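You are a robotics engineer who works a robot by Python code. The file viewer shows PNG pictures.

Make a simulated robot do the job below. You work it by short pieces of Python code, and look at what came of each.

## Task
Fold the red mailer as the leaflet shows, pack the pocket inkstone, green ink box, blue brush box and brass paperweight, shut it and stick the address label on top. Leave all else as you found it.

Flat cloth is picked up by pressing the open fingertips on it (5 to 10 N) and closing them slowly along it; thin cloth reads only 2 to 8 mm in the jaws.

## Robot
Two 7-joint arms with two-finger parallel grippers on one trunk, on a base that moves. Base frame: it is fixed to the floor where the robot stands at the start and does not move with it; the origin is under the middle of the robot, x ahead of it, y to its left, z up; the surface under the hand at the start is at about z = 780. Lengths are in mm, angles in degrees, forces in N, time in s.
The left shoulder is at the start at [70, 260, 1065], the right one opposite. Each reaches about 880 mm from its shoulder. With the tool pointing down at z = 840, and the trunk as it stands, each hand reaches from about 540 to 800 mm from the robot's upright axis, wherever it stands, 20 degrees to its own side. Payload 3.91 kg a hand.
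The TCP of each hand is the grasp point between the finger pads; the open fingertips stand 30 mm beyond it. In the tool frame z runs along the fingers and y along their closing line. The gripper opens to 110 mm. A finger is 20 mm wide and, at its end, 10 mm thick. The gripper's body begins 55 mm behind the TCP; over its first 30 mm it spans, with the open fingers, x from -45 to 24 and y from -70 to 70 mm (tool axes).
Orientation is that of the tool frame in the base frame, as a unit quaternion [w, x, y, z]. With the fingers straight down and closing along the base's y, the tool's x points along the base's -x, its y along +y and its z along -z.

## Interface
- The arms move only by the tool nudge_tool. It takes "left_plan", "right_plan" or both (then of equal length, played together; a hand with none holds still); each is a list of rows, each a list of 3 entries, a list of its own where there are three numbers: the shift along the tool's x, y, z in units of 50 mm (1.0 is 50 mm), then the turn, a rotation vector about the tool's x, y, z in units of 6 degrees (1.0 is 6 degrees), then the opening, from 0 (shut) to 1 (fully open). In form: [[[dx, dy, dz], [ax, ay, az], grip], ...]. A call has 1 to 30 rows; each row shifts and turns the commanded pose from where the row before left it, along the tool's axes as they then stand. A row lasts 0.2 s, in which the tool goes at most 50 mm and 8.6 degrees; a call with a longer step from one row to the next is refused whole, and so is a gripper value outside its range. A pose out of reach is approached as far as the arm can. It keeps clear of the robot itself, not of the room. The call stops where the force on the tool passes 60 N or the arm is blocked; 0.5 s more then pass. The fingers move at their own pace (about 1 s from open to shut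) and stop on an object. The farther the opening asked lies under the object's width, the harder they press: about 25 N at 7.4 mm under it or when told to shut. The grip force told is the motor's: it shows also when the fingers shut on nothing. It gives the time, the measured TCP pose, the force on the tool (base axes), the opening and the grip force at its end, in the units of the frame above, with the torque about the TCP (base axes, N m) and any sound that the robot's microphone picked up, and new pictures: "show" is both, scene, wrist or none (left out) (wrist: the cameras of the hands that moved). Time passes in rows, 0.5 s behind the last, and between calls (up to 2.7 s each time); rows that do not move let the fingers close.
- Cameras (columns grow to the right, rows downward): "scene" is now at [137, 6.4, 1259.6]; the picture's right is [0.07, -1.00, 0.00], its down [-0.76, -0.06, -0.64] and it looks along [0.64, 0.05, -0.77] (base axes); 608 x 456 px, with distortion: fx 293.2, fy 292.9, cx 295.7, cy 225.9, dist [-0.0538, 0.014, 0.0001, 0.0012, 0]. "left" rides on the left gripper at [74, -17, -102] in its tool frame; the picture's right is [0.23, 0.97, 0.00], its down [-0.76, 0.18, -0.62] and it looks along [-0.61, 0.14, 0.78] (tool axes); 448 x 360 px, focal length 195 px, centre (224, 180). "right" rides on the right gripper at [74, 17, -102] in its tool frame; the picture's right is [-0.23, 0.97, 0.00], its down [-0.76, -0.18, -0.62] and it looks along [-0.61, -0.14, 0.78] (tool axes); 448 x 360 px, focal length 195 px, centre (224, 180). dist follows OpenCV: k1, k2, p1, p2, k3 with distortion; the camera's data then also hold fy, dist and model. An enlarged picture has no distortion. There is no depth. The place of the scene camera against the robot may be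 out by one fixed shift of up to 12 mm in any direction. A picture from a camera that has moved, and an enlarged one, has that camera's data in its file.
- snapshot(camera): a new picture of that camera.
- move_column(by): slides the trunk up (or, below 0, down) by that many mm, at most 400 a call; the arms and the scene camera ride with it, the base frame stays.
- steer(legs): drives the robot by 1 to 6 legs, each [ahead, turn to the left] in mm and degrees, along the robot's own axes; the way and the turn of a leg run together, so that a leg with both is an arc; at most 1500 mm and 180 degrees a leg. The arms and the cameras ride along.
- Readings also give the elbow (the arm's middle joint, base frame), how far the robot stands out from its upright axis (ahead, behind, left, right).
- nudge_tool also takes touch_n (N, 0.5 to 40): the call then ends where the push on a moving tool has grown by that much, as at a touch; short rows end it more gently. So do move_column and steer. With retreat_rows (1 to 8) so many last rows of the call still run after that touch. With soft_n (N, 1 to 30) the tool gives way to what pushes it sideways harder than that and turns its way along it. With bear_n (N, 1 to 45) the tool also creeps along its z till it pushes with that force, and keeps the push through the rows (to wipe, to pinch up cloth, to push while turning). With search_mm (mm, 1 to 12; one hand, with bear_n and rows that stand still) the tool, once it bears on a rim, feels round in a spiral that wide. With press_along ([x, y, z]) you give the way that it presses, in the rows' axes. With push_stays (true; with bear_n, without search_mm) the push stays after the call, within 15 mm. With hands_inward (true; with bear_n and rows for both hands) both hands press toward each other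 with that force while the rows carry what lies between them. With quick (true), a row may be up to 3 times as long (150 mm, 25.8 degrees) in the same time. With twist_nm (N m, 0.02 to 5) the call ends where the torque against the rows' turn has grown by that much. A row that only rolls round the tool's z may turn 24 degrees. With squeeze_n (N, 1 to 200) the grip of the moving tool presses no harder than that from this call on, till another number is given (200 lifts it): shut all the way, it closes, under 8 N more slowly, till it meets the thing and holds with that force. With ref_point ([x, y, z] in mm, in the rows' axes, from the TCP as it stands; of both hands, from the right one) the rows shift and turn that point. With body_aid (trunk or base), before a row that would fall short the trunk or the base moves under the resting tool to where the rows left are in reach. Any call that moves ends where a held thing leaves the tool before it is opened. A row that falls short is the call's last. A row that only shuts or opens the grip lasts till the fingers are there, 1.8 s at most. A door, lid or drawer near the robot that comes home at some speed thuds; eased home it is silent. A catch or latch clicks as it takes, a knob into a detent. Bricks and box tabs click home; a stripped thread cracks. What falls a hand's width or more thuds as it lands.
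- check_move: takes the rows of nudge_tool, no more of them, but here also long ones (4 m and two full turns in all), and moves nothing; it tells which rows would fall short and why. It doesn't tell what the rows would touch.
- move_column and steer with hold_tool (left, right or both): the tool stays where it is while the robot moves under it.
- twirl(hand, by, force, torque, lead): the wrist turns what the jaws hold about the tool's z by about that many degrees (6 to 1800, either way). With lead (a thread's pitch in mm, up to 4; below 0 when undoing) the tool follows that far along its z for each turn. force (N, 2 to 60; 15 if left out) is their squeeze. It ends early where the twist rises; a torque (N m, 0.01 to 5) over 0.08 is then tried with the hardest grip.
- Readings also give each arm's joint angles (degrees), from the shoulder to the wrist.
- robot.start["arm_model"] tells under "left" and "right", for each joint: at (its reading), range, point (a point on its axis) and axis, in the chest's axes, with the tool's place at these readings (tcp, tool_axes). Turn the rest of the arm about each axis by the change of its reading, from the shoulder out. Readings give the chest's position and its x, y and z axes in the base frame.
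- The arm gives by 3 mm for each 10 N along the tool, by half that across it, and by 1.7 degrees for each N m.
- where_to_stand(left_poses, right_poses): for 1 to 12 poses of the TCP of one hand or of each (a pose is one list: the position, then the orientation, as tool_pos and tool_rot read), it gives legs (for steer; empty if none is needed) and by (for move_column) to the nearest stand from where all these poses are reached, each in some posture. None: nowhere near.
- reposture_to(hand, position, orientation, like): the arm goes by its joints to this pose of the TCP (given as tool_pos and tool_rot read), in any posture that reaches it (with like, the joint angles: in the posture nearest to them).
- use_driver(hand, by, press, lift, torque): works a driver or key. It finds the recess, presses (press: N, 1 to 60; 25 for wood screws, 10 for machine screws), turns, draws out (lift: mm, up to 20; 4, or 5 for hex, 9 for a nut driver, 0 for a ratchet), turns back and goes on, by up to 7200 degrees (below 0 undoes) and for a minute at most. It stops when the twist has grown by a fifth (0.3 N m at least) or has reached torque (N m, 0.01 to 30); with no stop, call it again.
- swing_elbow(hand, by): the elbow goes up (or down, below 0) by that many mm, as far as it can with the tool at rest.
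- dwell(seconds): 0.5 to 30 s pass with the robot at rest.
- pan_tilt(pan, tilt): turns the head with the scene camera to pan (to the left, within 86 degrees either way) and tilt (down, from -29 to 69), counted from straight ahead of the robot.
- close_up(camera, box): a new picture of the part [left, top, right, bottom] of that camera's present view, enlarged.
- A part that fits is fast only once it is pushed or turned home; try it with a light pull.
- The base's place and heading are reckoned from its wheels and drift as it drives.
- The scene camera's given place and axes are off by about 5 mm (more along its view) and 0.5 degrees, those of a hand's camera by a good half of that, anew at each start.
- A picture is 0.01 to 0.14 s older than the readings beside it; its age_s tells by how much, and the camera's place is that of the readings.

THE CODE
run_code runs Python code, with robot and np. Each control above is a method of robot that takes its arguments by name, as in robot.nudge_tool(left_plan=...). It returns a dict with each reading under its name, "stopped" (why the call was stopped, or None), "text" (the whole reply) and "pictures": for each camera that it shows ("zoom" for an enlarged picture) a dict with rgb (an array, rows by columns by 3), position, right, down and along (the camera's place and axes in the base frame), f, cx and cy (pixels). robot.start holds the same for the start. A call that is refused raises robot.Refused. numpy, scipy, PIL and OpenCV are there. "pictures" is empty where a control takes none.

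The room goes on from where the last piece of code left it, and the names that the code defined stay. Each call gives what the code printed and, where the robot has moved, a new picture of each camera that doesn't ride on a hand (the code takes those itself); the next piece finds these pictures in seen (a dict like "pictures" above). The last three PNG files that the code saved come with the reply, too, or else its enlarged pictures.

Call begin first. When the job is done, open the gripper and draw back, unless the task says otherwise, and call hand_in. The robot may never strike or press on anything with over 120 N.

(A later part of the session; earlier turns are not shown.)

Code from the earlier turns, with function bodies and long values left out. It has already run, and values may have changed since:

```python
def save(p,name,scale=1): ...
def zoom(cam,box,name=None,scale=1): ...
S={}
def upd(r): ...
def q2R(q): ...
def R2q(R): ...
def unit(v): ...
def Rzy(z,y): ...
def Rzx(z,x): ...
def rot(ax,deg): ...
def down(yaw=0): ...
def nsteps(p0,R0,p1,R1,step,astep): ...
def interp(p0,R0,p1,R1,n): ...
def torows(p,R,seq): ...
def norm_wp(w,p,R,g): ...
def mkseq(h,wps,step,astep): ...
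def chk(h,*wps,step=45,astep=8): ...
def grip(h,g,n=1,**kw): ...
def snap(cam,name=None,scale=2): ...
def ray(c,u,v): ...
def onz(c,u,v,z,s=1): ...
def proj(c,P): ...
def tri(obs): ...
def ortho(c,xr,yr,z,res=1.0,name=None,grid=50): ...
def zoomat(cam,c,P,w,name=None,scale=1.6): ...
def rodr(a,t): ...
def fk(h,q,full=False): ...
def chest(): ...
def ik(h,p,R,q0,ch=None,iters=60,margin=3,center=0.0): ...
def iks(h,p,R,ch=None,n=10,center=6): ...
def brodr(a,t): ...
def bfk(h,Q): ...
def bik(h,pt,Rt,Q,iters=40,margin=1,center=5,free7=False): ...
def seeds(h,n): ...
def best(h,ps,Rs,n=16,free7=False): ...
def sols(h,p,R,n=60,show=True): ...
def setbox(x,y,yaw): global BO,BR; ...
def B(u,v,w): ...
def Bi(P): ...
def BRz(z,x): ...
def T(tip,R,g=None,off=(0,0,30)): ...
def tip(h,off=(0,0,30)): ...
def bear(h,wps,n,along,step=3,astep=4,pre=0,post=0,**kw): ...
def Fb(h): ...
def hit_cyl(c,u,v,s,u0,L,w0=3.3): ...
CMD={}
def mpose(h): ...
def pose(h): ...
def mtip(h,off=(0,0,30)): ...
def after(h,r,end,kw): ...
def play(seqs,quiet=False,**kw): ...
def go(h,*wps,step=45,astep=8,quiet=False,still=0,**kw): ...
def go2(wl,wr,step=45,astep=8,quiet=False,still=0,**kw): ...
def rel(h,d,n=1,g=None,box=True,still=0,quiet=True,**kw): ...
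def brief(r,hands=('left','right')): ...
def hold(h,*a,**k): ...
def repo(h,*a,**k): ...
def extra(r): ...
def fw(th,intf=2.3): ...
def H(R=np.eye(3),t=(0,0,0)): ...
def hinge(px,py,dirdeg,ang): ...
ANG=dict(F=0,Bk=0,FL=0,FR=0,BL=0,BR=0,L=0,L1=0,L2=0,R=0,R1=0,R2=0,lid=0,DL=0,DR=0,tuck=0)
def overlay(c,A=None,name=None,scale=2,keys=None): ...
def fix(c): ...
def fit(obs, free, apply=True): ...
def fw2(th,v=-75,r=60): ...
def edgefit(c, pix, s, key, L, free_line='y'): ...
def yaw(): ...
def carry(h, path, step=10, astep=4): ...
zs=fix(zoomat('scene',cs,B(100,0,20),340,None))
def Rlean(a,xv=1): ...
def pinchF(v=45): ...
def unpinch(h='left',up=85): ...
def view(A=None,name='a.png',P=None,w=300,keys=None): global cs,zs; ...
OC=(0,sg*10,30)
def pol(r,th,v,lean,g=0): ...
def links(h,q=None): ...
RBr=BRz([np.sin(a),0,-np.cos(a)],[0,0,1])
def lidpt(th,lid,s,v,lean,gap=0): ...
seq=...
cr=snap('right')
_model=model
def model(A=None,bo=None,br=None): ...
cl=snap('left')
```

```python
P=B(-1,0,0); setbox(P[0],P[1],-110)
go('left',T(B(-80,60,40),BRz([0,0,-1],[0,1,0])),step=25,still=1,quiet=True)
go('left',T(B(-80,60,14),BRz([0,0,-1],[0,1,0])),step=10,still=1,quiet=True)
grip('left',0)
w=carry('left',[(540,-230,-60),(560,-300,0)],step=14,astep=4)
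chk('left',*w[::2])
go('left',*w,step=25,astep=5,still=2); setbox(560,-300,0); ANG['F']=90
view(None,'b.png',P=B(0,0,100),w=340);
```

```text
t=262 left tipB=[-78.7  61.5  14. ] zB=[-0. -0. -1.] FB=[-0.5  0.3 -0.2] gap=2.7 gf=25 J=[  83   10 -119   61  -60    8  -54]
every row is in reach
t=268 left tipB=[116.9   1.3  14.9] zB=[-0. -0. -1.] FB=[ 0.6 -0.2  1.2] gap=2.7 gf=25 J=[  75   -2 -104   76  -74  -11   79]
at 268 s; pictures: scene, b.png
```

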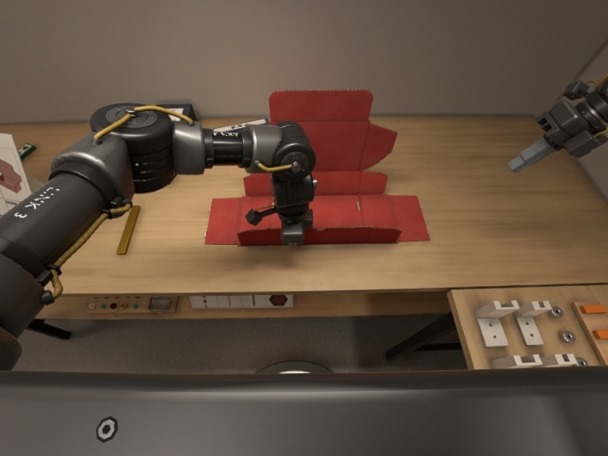

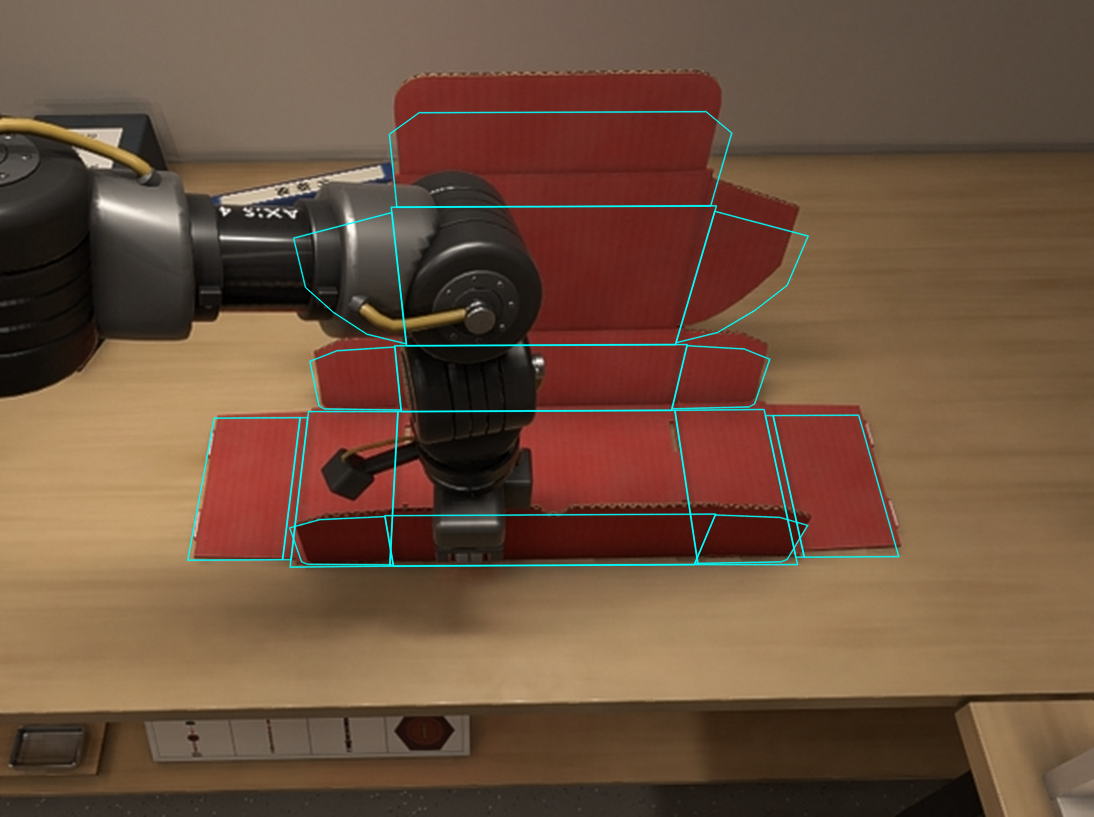

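```python
fit([(zs,193,556,1.8,'L2',2),(zs,217,414,1.8,'L2',1),(zs,900,546,1.8,'R2',1),(zs,859,406,1.8,'R2',2),(zs,810,515,1.8,'FR',3),(zs,291,524,1.8,'FL',3),
(zs,767,345,1.8,'BR',3),(zs,313,351,1.8,'BL',3),(zs,799,205,1.8,'DR',4),(zs,712,170,1.8,'lid',1),(zs,419,73,1.8,'tuck',3),(zs,697,71,1.8,'tuck',2)],['x','y','yaw','F','Bk','lid','tuck'])
print(S['chest position'],S['chest axes'],S['robot x, y, heading'],Bi(mtip('left')))
cl=snap('left'); overlay(cl,None,'a.png');
```

```text
{'x': 566.7, 'y': -302.4, 'yaw': 0.6, 'F': 89.0, 'Bk': 77.0, 'lid': 8.1, 'tuck': 3.0} res [0.8 0.8 0.6 1.1 0.9 2.3 0.3 0.2 0.4 1.9 2.4 0.3]
[-0.1, -237.2, 1265.2] [[1.0, -0.0045, -0.0002], [0.0045, 1.0, 0.0005], [0.0002, -0.0005, 1.0]] [-0.2, -235.8, -0.0] [-84.4   64.01  14.9 ]
at 268 s; pictures: a.png
```

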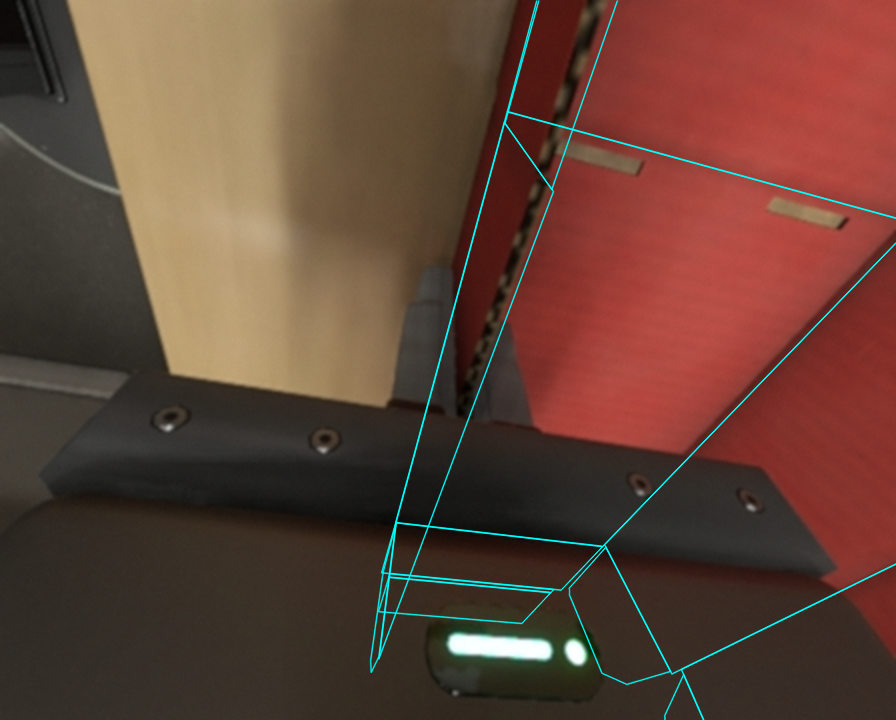

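```python
for n,(u,v) in dict(a=(641,168),b=(768,205),c=(845,222)).items(): print(n,Bi(onz(cl,u,v,783.3,2)))
SOFF=np.array([-4.0,-5.0,0]); setbox(562.6,-301,0.5)
ANG.update(F=90,tuck=0)
hold('left',15)
TIPV=np.array([[a,b,30.] for a in(-10,10) for b in(-10,10)])
def touchpose(key,A,lx,ly,R,side=-1,gap=0,g=0,verts=None):
    # closed tip against panel key's outer (side=-1) or inner (+1) face, contact vertex at local (lx,ly)
    verts=TIPV if verts is None else verts
    _,M=model(A); m=M[key]; n=side*m[:3,2]; P=(m@[lx,ly,0,1])[:3]+n*(1.6+gap)
    d=(verts@R.T)@n; c=R@np.array([0,0,30.])
    return (P-c+n*(c@n-d.min()),R,g)
def Rside(sd,lean,cam='top'):
    a=np.radians(lean); z=[0,-sd*np.sin(a),-np.cos(a)]
    return BRz(z,{'top':[0,-sd,0.01] if lean<5 else [0,0,1],'under':[0,sd,-0.01] if lean<5 else [0,0,-1],'far':[1,0,0],'near':[-1,0,0]}[cam])
RE=Rside(-1,58)
def earpath(k,phis,R,r=52,s=24,gap=0):
    sd={'FL':-1,'FR':1,'BL':1,'BR':-1}[k]
    return [touchpose(k,{k:p},r,-sd*s,R,gap=gap) for p in phis]
pe=earpath('FR',range(0,129,8),RE)
for w_ in pe[::4]: print(Bi(w_[0]+RE@[0,0,30]))
st=T(B(-112,-185,120),RE,0)
sols('right',*st[:2]); chk('right',st,T(B(-112,-185,26),RE),*pe[::2],step=150,astep=25)
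```

```text
a [-30.58 121.59   3.3 ]
b [ 20.45 120.63   3.3 ]
c [ 52.68 121.68   3.3 ]
t=269 left tipB=[-80.5  62.1  14.6] zB=[ 0.  0. -1.] FB=[-0.4  0.7 15. ] gap=2.7 gf=25 J=[  75   -2 -104   76  -74  -12   78]
[ -91.6 -176.    25.8]
[ -63.37 -174.93   25.8 ]
[ -37.97 -156.45   25.8 ]
[ -27.46 -126.44   25.8 ]
[ -31.68 -101.39   25.8 ]
    35 [  77   62 -112  100  -21   35 -137] elbow [ 260. -819. 1206.] w5 [ 424. -710. 1078.]
    27 [  57   62  -81   98  -40   33 -144] elbow [ 238. -820. 1159.] w5 [ 430. -711. 1080.]
every row is in reach
at 269 s; pictures: scene
```

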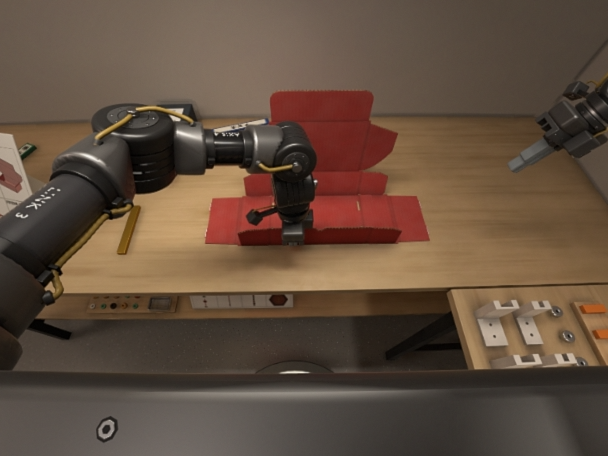

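```python
go('right',st,quiet=True,still=2); CMD.pop('right',None)
go('right',T(B(-108,-180,26),RE),step=25,still=1)
go('right',*pe,step=12,still=2); print(Fb('left'))
view(dict(FR=128),'a.png',P=B(-20,-110,40),w=170)
go('right',T(B(-30,-140,26),RE),T(B(-30,-185,40),RE),step=12,still=2,quiet=True)
view(dict(FR=88),'b.png',P=B(-20,-110,40),w=170)
cr=snap('right'); overlay(cr,dict(FR=88),'c.png');
```

```text
t=274 right tipB=[-107.2 -179.4   26.1] zB=[-0.    0.85 -0.53] FB=[ 0.7  0.1 -0.5] gap=0.0 gf=19 J=[  68   54 -117   87  -11   38 -140]
t=278 right tipB=[ -32.8 -101.5   27.3] zB=[ 0.01  0.85 -0.53] FB=[-0.2 -1.4  0.4] gap=0.0 gf=18 J=[  68   40 -112   77  -12   37 -133]
[-0.39  0.7  13.9 ]
at 280 s; pictures: scene, a.png, b.png, c.png
```

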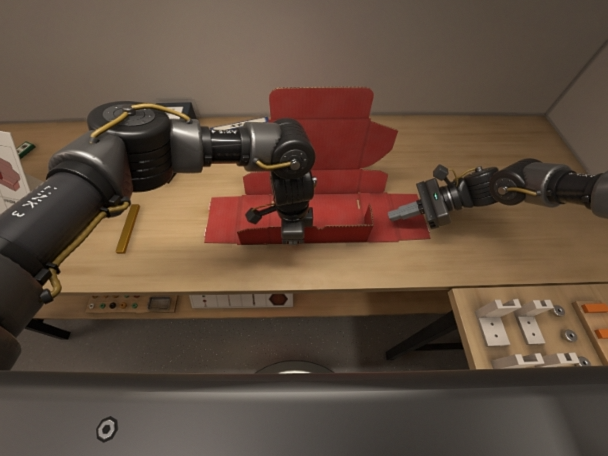

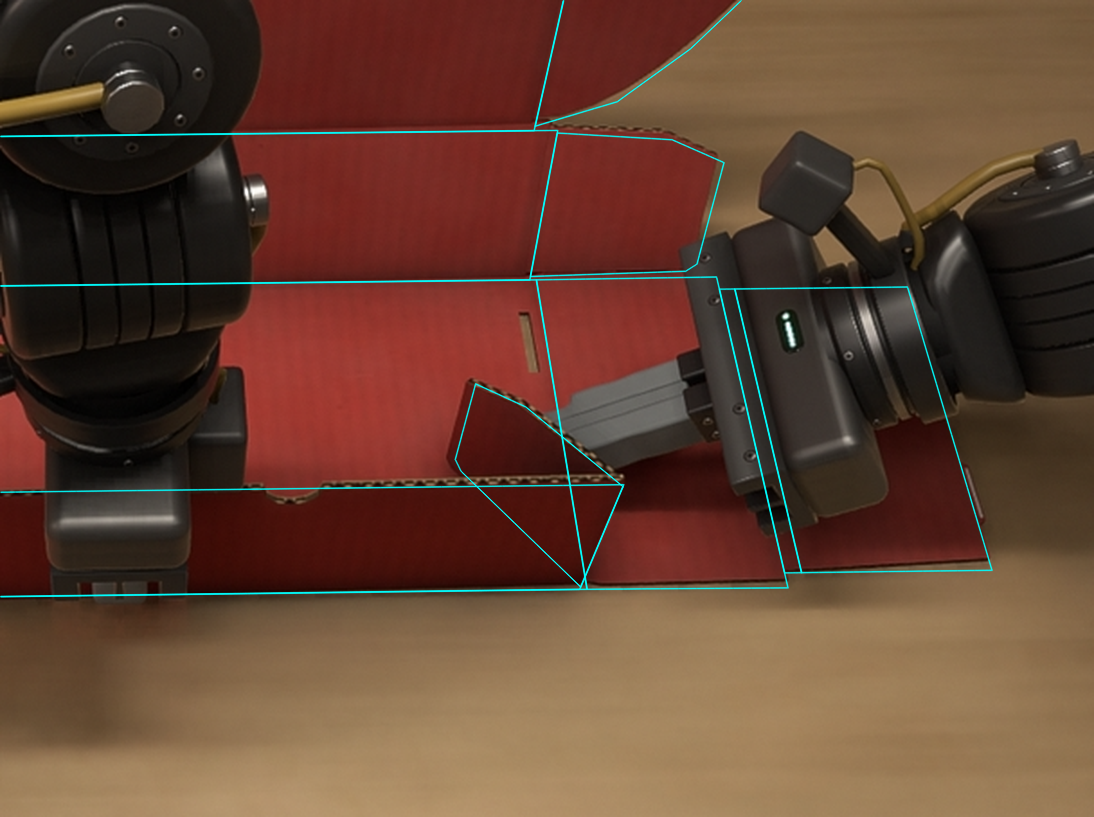

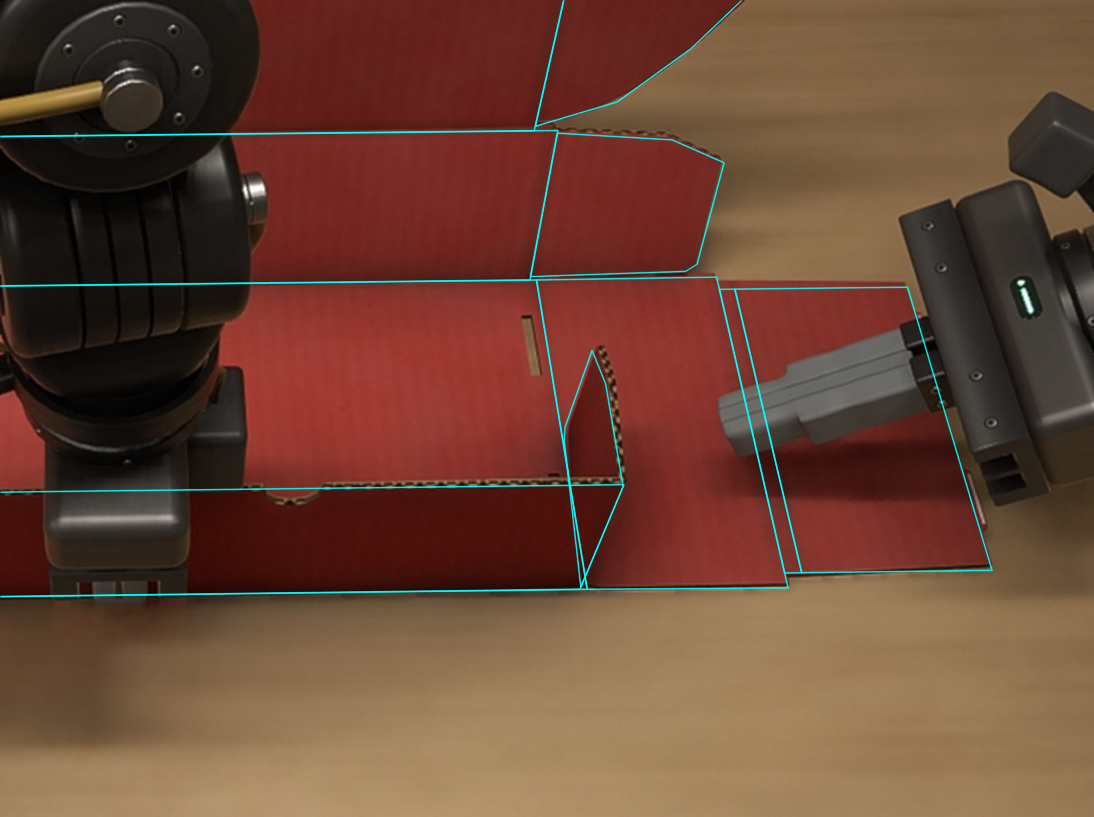

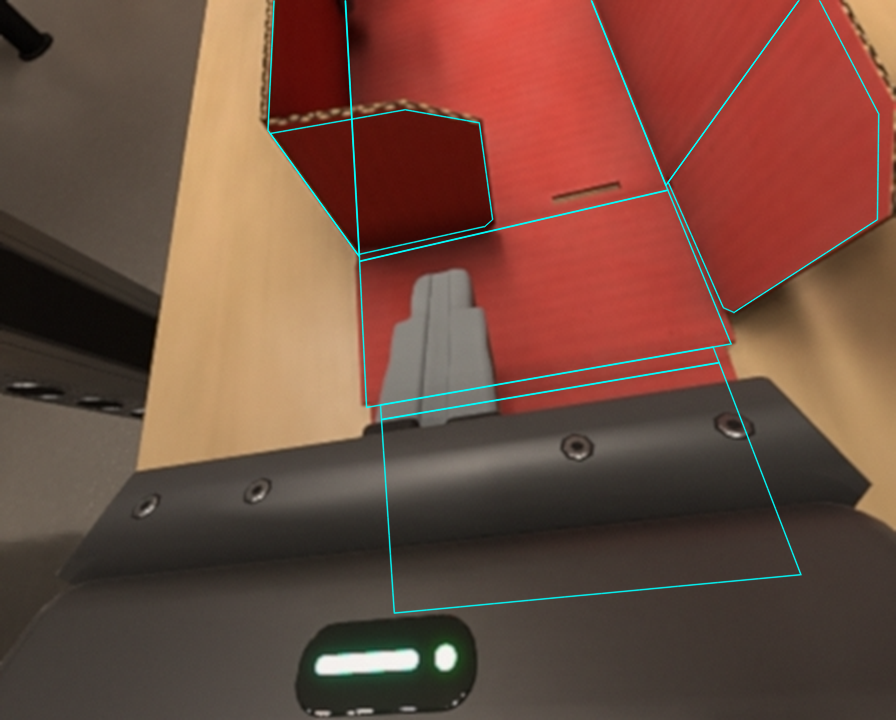

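```python
ANG['FR']=85
pe=earpath('BR',range(0,131,10),RE,r=50)
for w_ in pe[::3]: print(Bi(w_[0]+RE@[0,0,30]))
go('right',T(B(-20,-230,40),RE),T(B(115,-230,35),RE),T(B(112,-176,26),RE),step=30,still=1)
go('right',*pe,step=12,still=2); print(Fb('left'))
view(dict(BR=130),'a.png',P=B(20,-110,40),w=170)
go('right',T(B(35,-140,34),RE),T(B(35,-185,44),RE),step=12,still=2,quiet=True)
view(dict(BR=86),'b.png',P=B(20,-110,40),w=170)
cr=snap('right'); overlay(cr,dict(BR=86),'c.png');
```

```text
[  98.33 -174.     22.19]
[  73.16 -174.47   28.02]
[  49.09 -159.41   33.6 ]
[  36.71 -130.9    36.47]
[  38.31 -107.75   36.1 ]
t=282 right tipB=[  69.9 -230.2   38.7] zB=[ 0.    0.85 -0.53] FB=[-0.3  0.  -1. ] gap=0.0 gf=19 J=[  64   24 -119   15    0   83 -125]
   right hand out of reach, approached as far as the arm can: row 6 (row 6: the arm is stretched; short by 18.0 mm and 0.0 degrees)
t=282 right tipB=[  73.3 -221.1   36.3] zB=[ 0.    0.85 -0.53] FB=[-0.1 -0.3 -0.5] gap=0.0 gf=18 J=[  62   21 -119   10    2   85 -123]
   right hand out of reach, approached as far as the arm can: row 2 (row 2: the arm is stretched; short by 12.0 mm and 0.0 degrees)
[-1.6   0.21 14.5 ]
at 285 s; pictures: scene, a.png, b.png, c.png
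```

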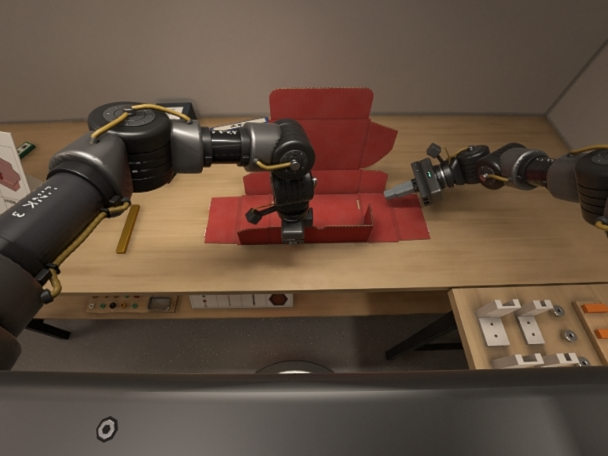

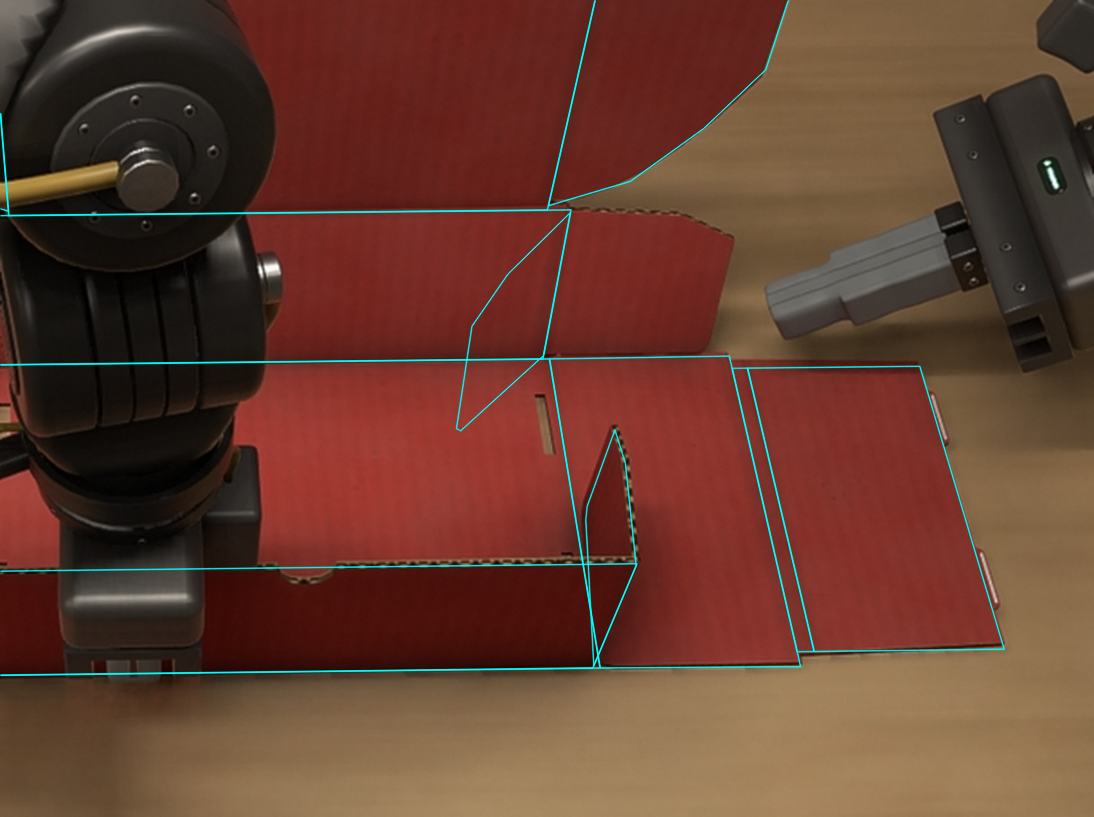

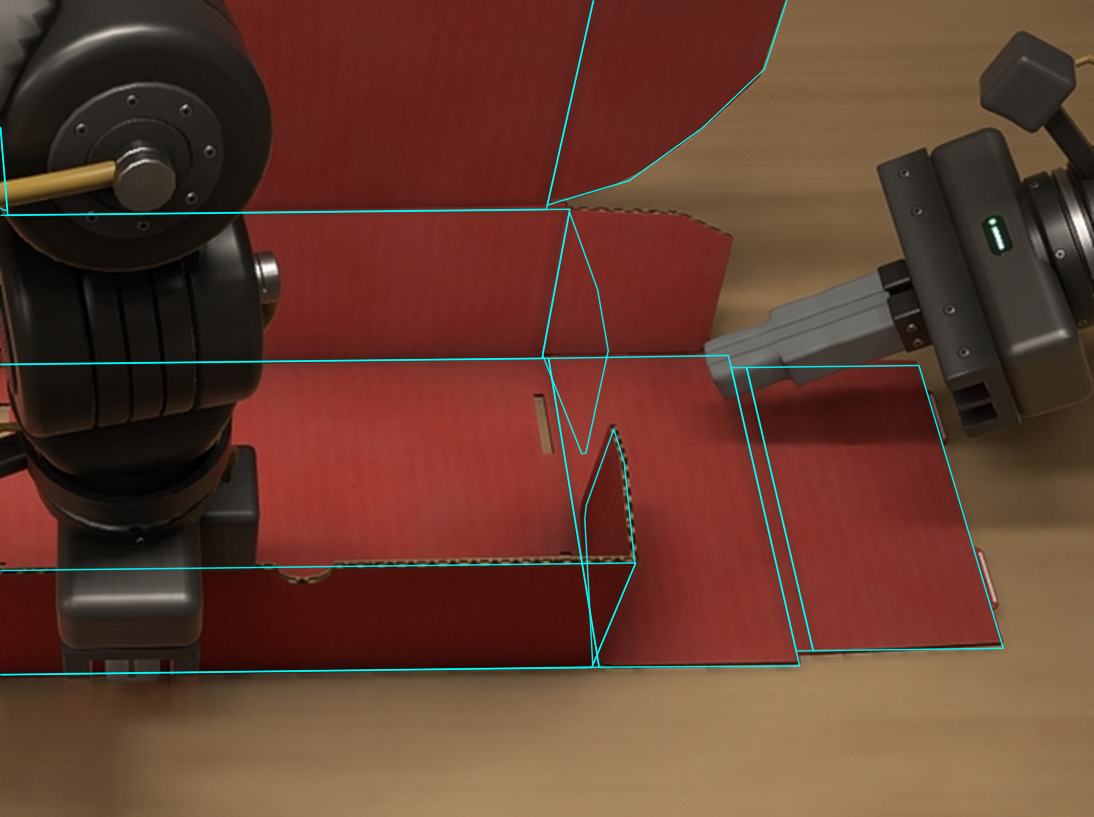

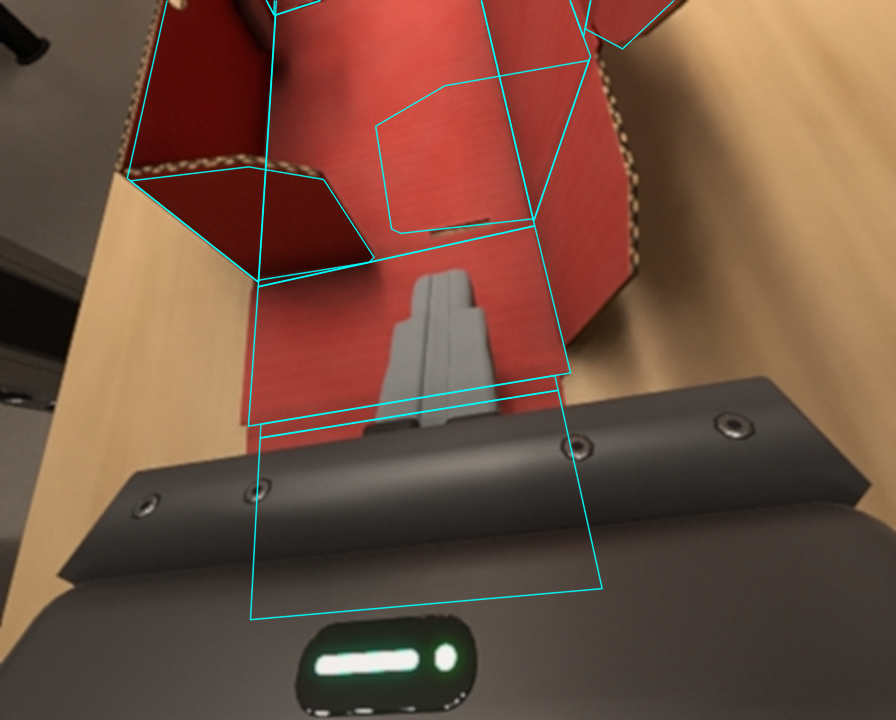

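```python
class Short(Exception): pass
_play=play
def play(seqs,quiet=False,check=True,**kw):
    rows={h:torows(*pose(h),seqs[h]) for h in seqs}; n=len(next(iter(rows.values())))
    if check and 3<n<=30:
        t=robot.check_move(**{h+'_plan':rows[h] for h in rows})['text']
        if 'every row is in reach' not in t: raise Short(t)
    r=_play(seqs,quiet,**kw)
    if 'out of reach' in r['text']: raise Short('out of reach')
    if r['stopped'] and 'touch_n' not in kw: raise Short(r['stopped'])
    return r
def column(by,holdtool=None):
    r=upd(robot.move_column(by=by,**({'hold_tool':holdtool} if holdtool else {}))); CMD.clear(); brief(r); return r
rel('right',[-40,-40,20],n=2)
CMD.pop('left',None); rel('left',[0,0,2],still=1)
go('left',*carry('left',[(522,-301,0)],step=10),still=2); setbox(522,-301,0)
column(-60,'both')
hold('left',15)
view(None,'a.png',P=B(0,-60,60),w=260);
```

```text
t=288 left tipB=[-117.1   62.4   13.2] zB=[ 0.01 -0.01 -1.  ] FB=[ 3.2 -0.6 11. ] gap=2.7 gf=25 J=[  77   -1 -108   87  -72  -12   88]
t=290 left tipB=[-78.5  60.8  14.9] zB=[ 0.01 -0.01 -1.  ] FB=[ 0.7  1.3 11.7] gap=2.7 gf=25 J=[  83    0 -104   94  -77   -8   94]
 right tipB=[  35.3 -223.9   64.4] zB=[-0.01  0.85 -0.52] FB=[ 0.2 -0.6  0. ] gap=0.0 gf=18 J=[  86   49 -130   74   -3   55 -125]
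t=291 left tipB=[-78.5  60.9  14.9] zB=[ 0.01 -0.   -1.  ] FB=[ 0.2  2.2 15.7] gap=2.7 gf=25 J=[  83    0 -104   94  -77   -8   94]
at 291 s; pictures: scene, a.png
```

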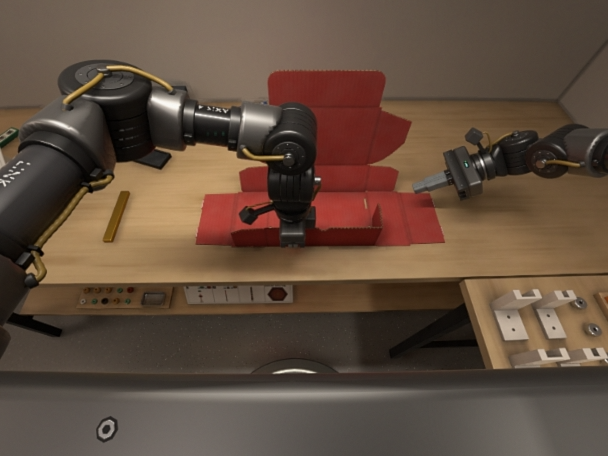

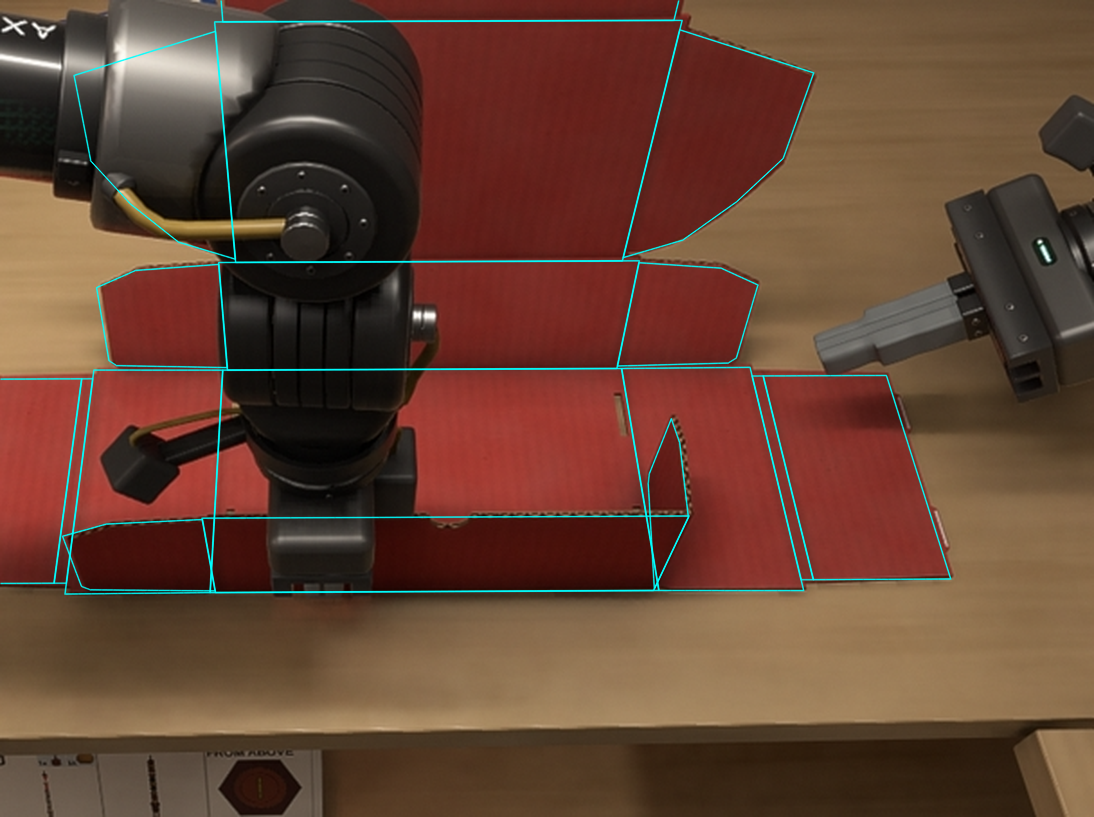

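```python
setbox(523,-301,0); RE=Rside(-1,58)
pe=earpath('BR',range(0,131,10),RE,r=50)
go('right',T(B(112,-228,35),RE),T(B(110,-176,24),RE),step=30,still=1)
go('right',*pe,step=12,still=2); print(Fb('left'))
view(dict(BR=130),'a.png',P=B(20,-110,40),w=190)
go('right',T(B(35,-140,34),RE),T(B(35,-185,44),RE),step=12,still=2,quiet=True)
view(dict(BR=86),'b.png',P=B(20,-110,40),w=190)
cr=snap('right'); overlay(cr,dict(BR=86),'c.png');
```

```text
t=292 right tipB=[ 110.4 -175.3   23. ] zB=[-0.    0.85 -0.53] FB=[-0.6  0.2  0.7] gap=0.0 gf=19 J=[  76   33 -123   49   -1   62 -120]
t=296 right tipB=[  42.5 -100.5   35.4] zB=[ 0.    0.85 -0.53] FB=[-0.2 -2.7  1.2] gap=0.0 gf=18 J=[  81   39 -125   79   -2   40 -120]
[ 2.6  3.  13.2]
at 298 s; pictures: scene, a.png, b.png, c.png
```

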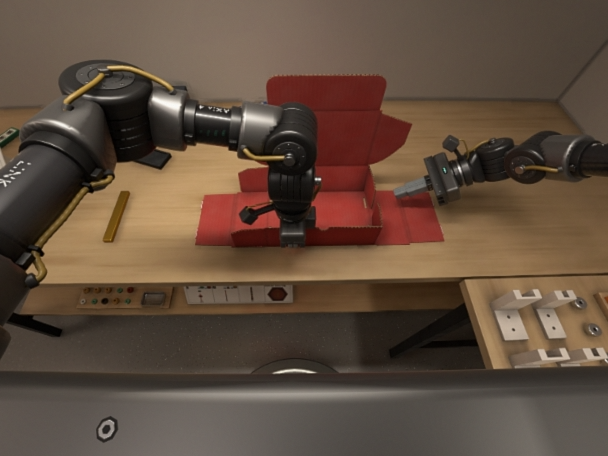

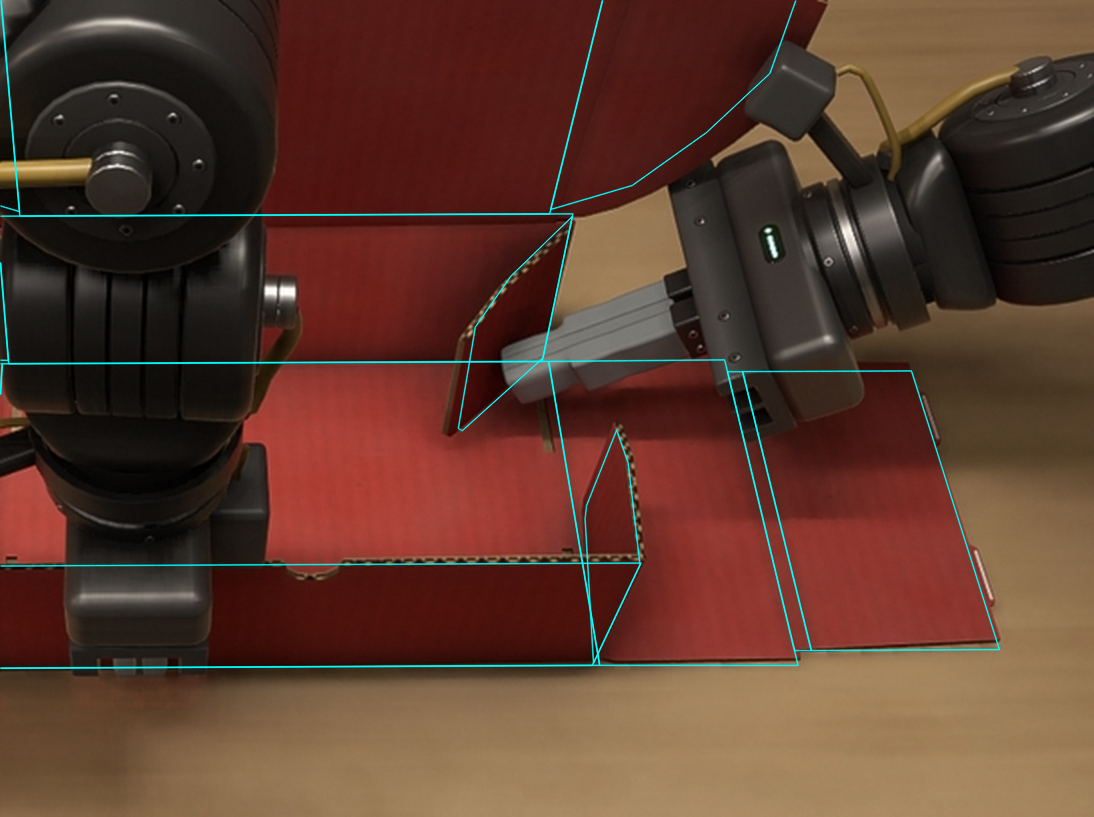

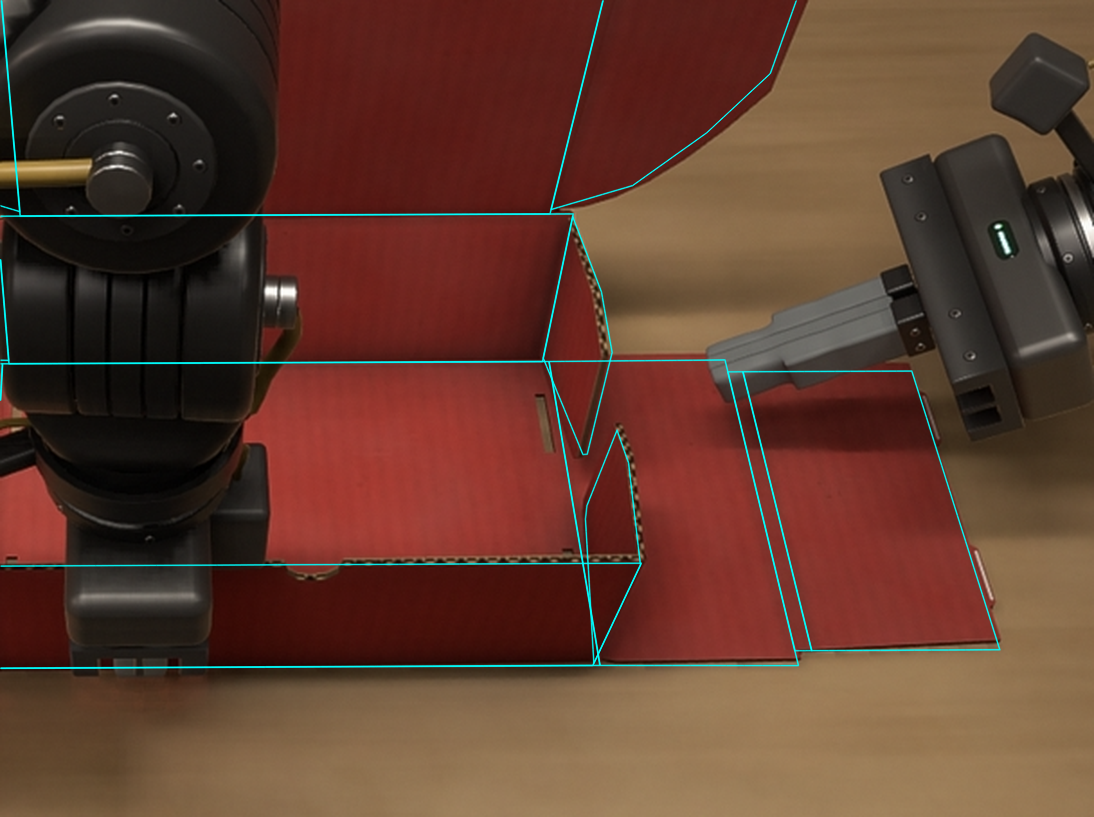

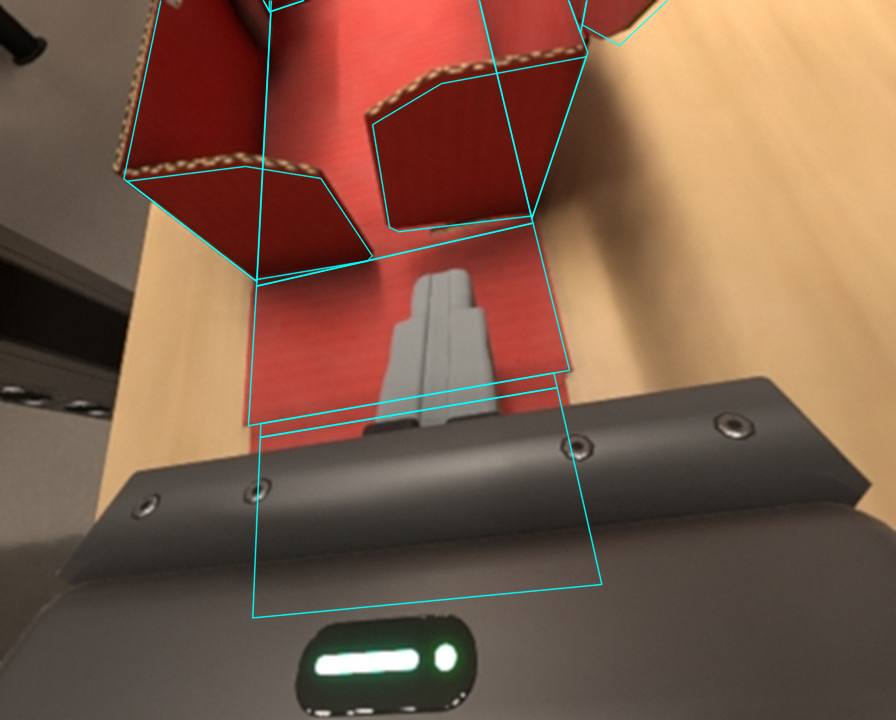

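```python
ANG.update(BR=87,Bk=78)
grip('left',32/110); CMD.pop('left',None)
go('left',T(B(-80,60,125),BRz([0,0,-1],[0,1,0])),quiet=True)
RL_=Rside(1,58)
go('left',T(B(-100,150,150),BRz([0,-.3,-1],[1,0,0]),0),T(B(-112,200,120),RL_,0),still=1)
RPR=BRz([0,0,-1],[0,-1,0])
go('right',T(B(0,-220,130),RE),T(B(-60,-170,140),BRz([0,.3,-1],[1,0,0]),36/110),T(B(-78,-60,125),RPR),still=2)
ANG['F']=94
view(None,'a.png',P=B(0,0,60),w=300)
cr=snap('right'); overlay(cr,None,'c.png');
```

```text
t=299 left tipB=[-81.6  62.5   7.7] zB=[-0. -0. -1.] FB=[-0.1  0.  -0.3] gap=31.6 gf=0 J=[  83    0 -104   93  -76   -8   93]
t=305 left tipB=[-114.7  200.8  120.2] zB=[ 0.   -0.85 -0.53] FB=[ 0.4 -0.2 -0.2] gap=0.0 gf=20 J=[  82   59 -111  122  -18   13 -122]
t=312 right tipB=[-78.7 -59.6 125. ] zB=[ 0.   -0.01 -1.  ] FB=[ 0.7 -0.7  0.7] gap=35.9 gf=0 J=[ 106   16 -112  117  -69    6   98]
at 312 s; pictures: scene, a.png, c.png
```

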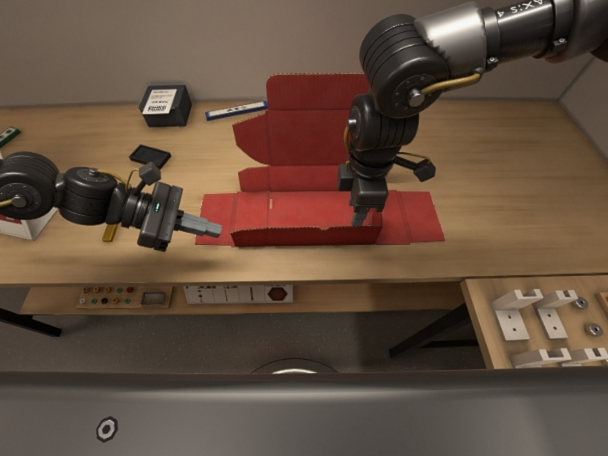

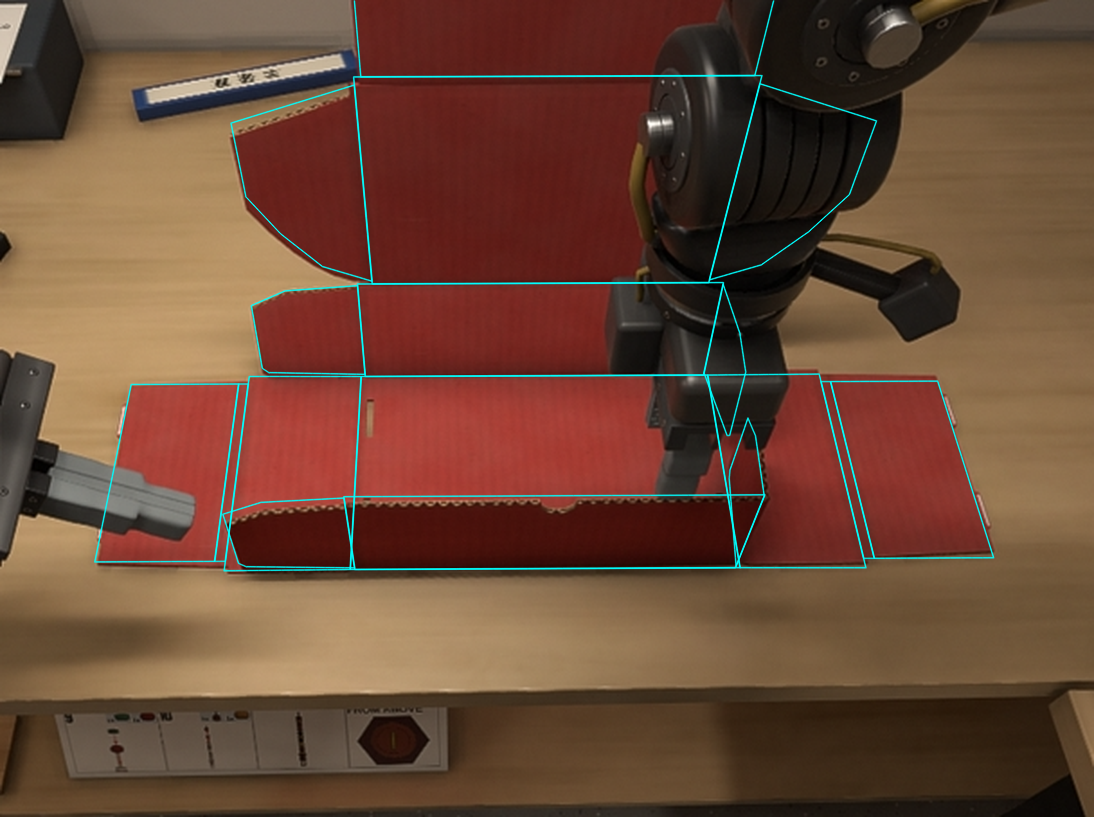

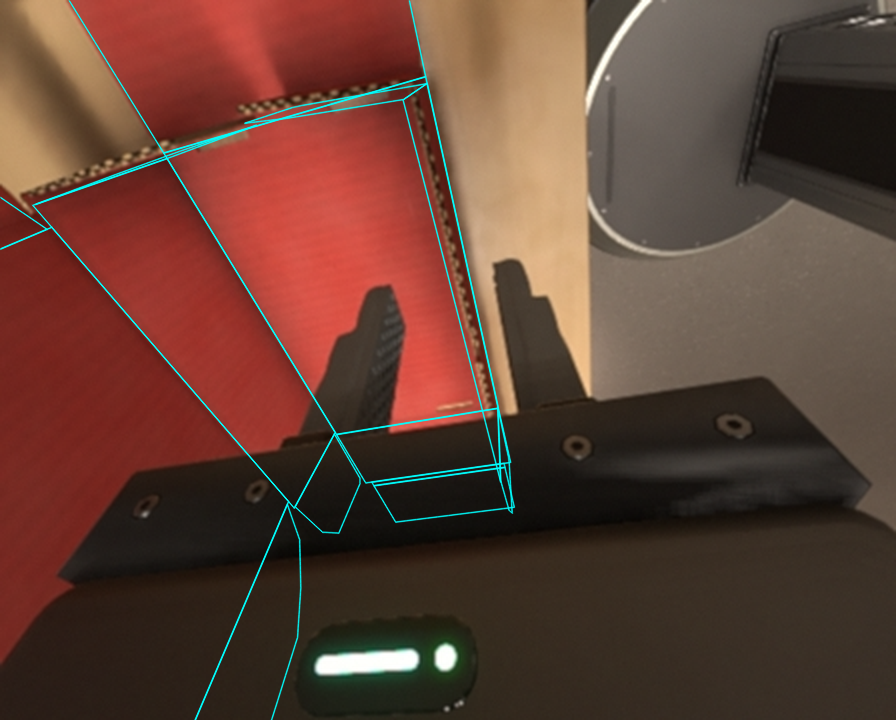

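```python
ANG['F']=90; setbox(522.5,-301,0.3); RPR=BRz([0,0,-1],[0,-1,0]); RL_=Rside(1,58)
go('right',T(B(-80,-60,40),RPR),step=25,still=1,quiet=True)
go('right',T(B(-80,-60,14),RPR),step=10,still=1,quiet=True)
grip('right',0); hold('right',15)
go('left',T(B(-110,182,60),RL_),step=25,still=1,quiet=True)
go('left',T(B(-108,180,26),RL_),step=15,still=1)
go('left',*earpath('FL',range(0,131,10),RL_),step=12,still=2)
view(dict(FL=130),'a.png',P=B(-20,110,40),w=190)
go('left',T(B(-30,140,26),RL_),T(B(-25,230,40),RL_),step=15,still=1,quiet=True)
go('left',T(B(112,228,35),RL_),T(B(110,176,24),RL_),step=30,still=1)
go('left',*earpath('BL',range(0,131,10),RL_,r=50),step=12,still=2)
go('left',T(B(35,140,34),RL_),T(B(20,200,50),RL_),step=12,still=2,quiet=True)
ANG.update(FL=86,BL=87)
view(None,'b.png',P=B(20,110,40),w=190)
cl=snap('left'); overlay(cl,None,'c.png');
```

```text
t=316 right tipB=[-80.  -61.3  14.6] zB=[-0.   -0.01 -1.  ] FB=[0.3 0.3 0.1] gap=2.6 gf=25 J=[  92   14 -119  109  -63   -6   92]
t=317 right tipB=[-80.  -61.2  14.5] zB=[-0.   -0.01 -1.  ] FB=[-0.9 -2.5 15.1] gap=2.6 gf=25 J=[  92   14 -119  109  -63   -6   92]
t=320 left tipB=[-106.9  179.8   26.1] zB=[ 0.01 -0.85 -0.53] FB=[0.6 0.8 0.2] gap=0.0 gf=20 J=[  69   51 -112  111  -11   12 -130]
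t=323 left tipB=[-33.  101.4  27.2] zB=[ 0.   -0.85 -0.53] FB=[-0.3  1.4 -0.7] gap=0.0 gf=19 J=[  72   36 -110   98  -13   14 -122]
t=328 left tipB=[109.2 175.   23.4] zB=[-0.   -0.85 -0.53] FB=[ 0.4 -0.1 -0.2] gap=0.0 gf=20 J=[  74   28 -110   60  -16   45 -126]
t=331 left tipB=[ 40.5 100.4  36.6] zB=[-0.   -0.85 -0.53] FB=[-0.2  2.5 -0.5] gap=0.0 gf=19 J=[  74   31 -107   82  -16   25 -122]
at 333 s; pictures: scene, a.png, b.png, c.png
```

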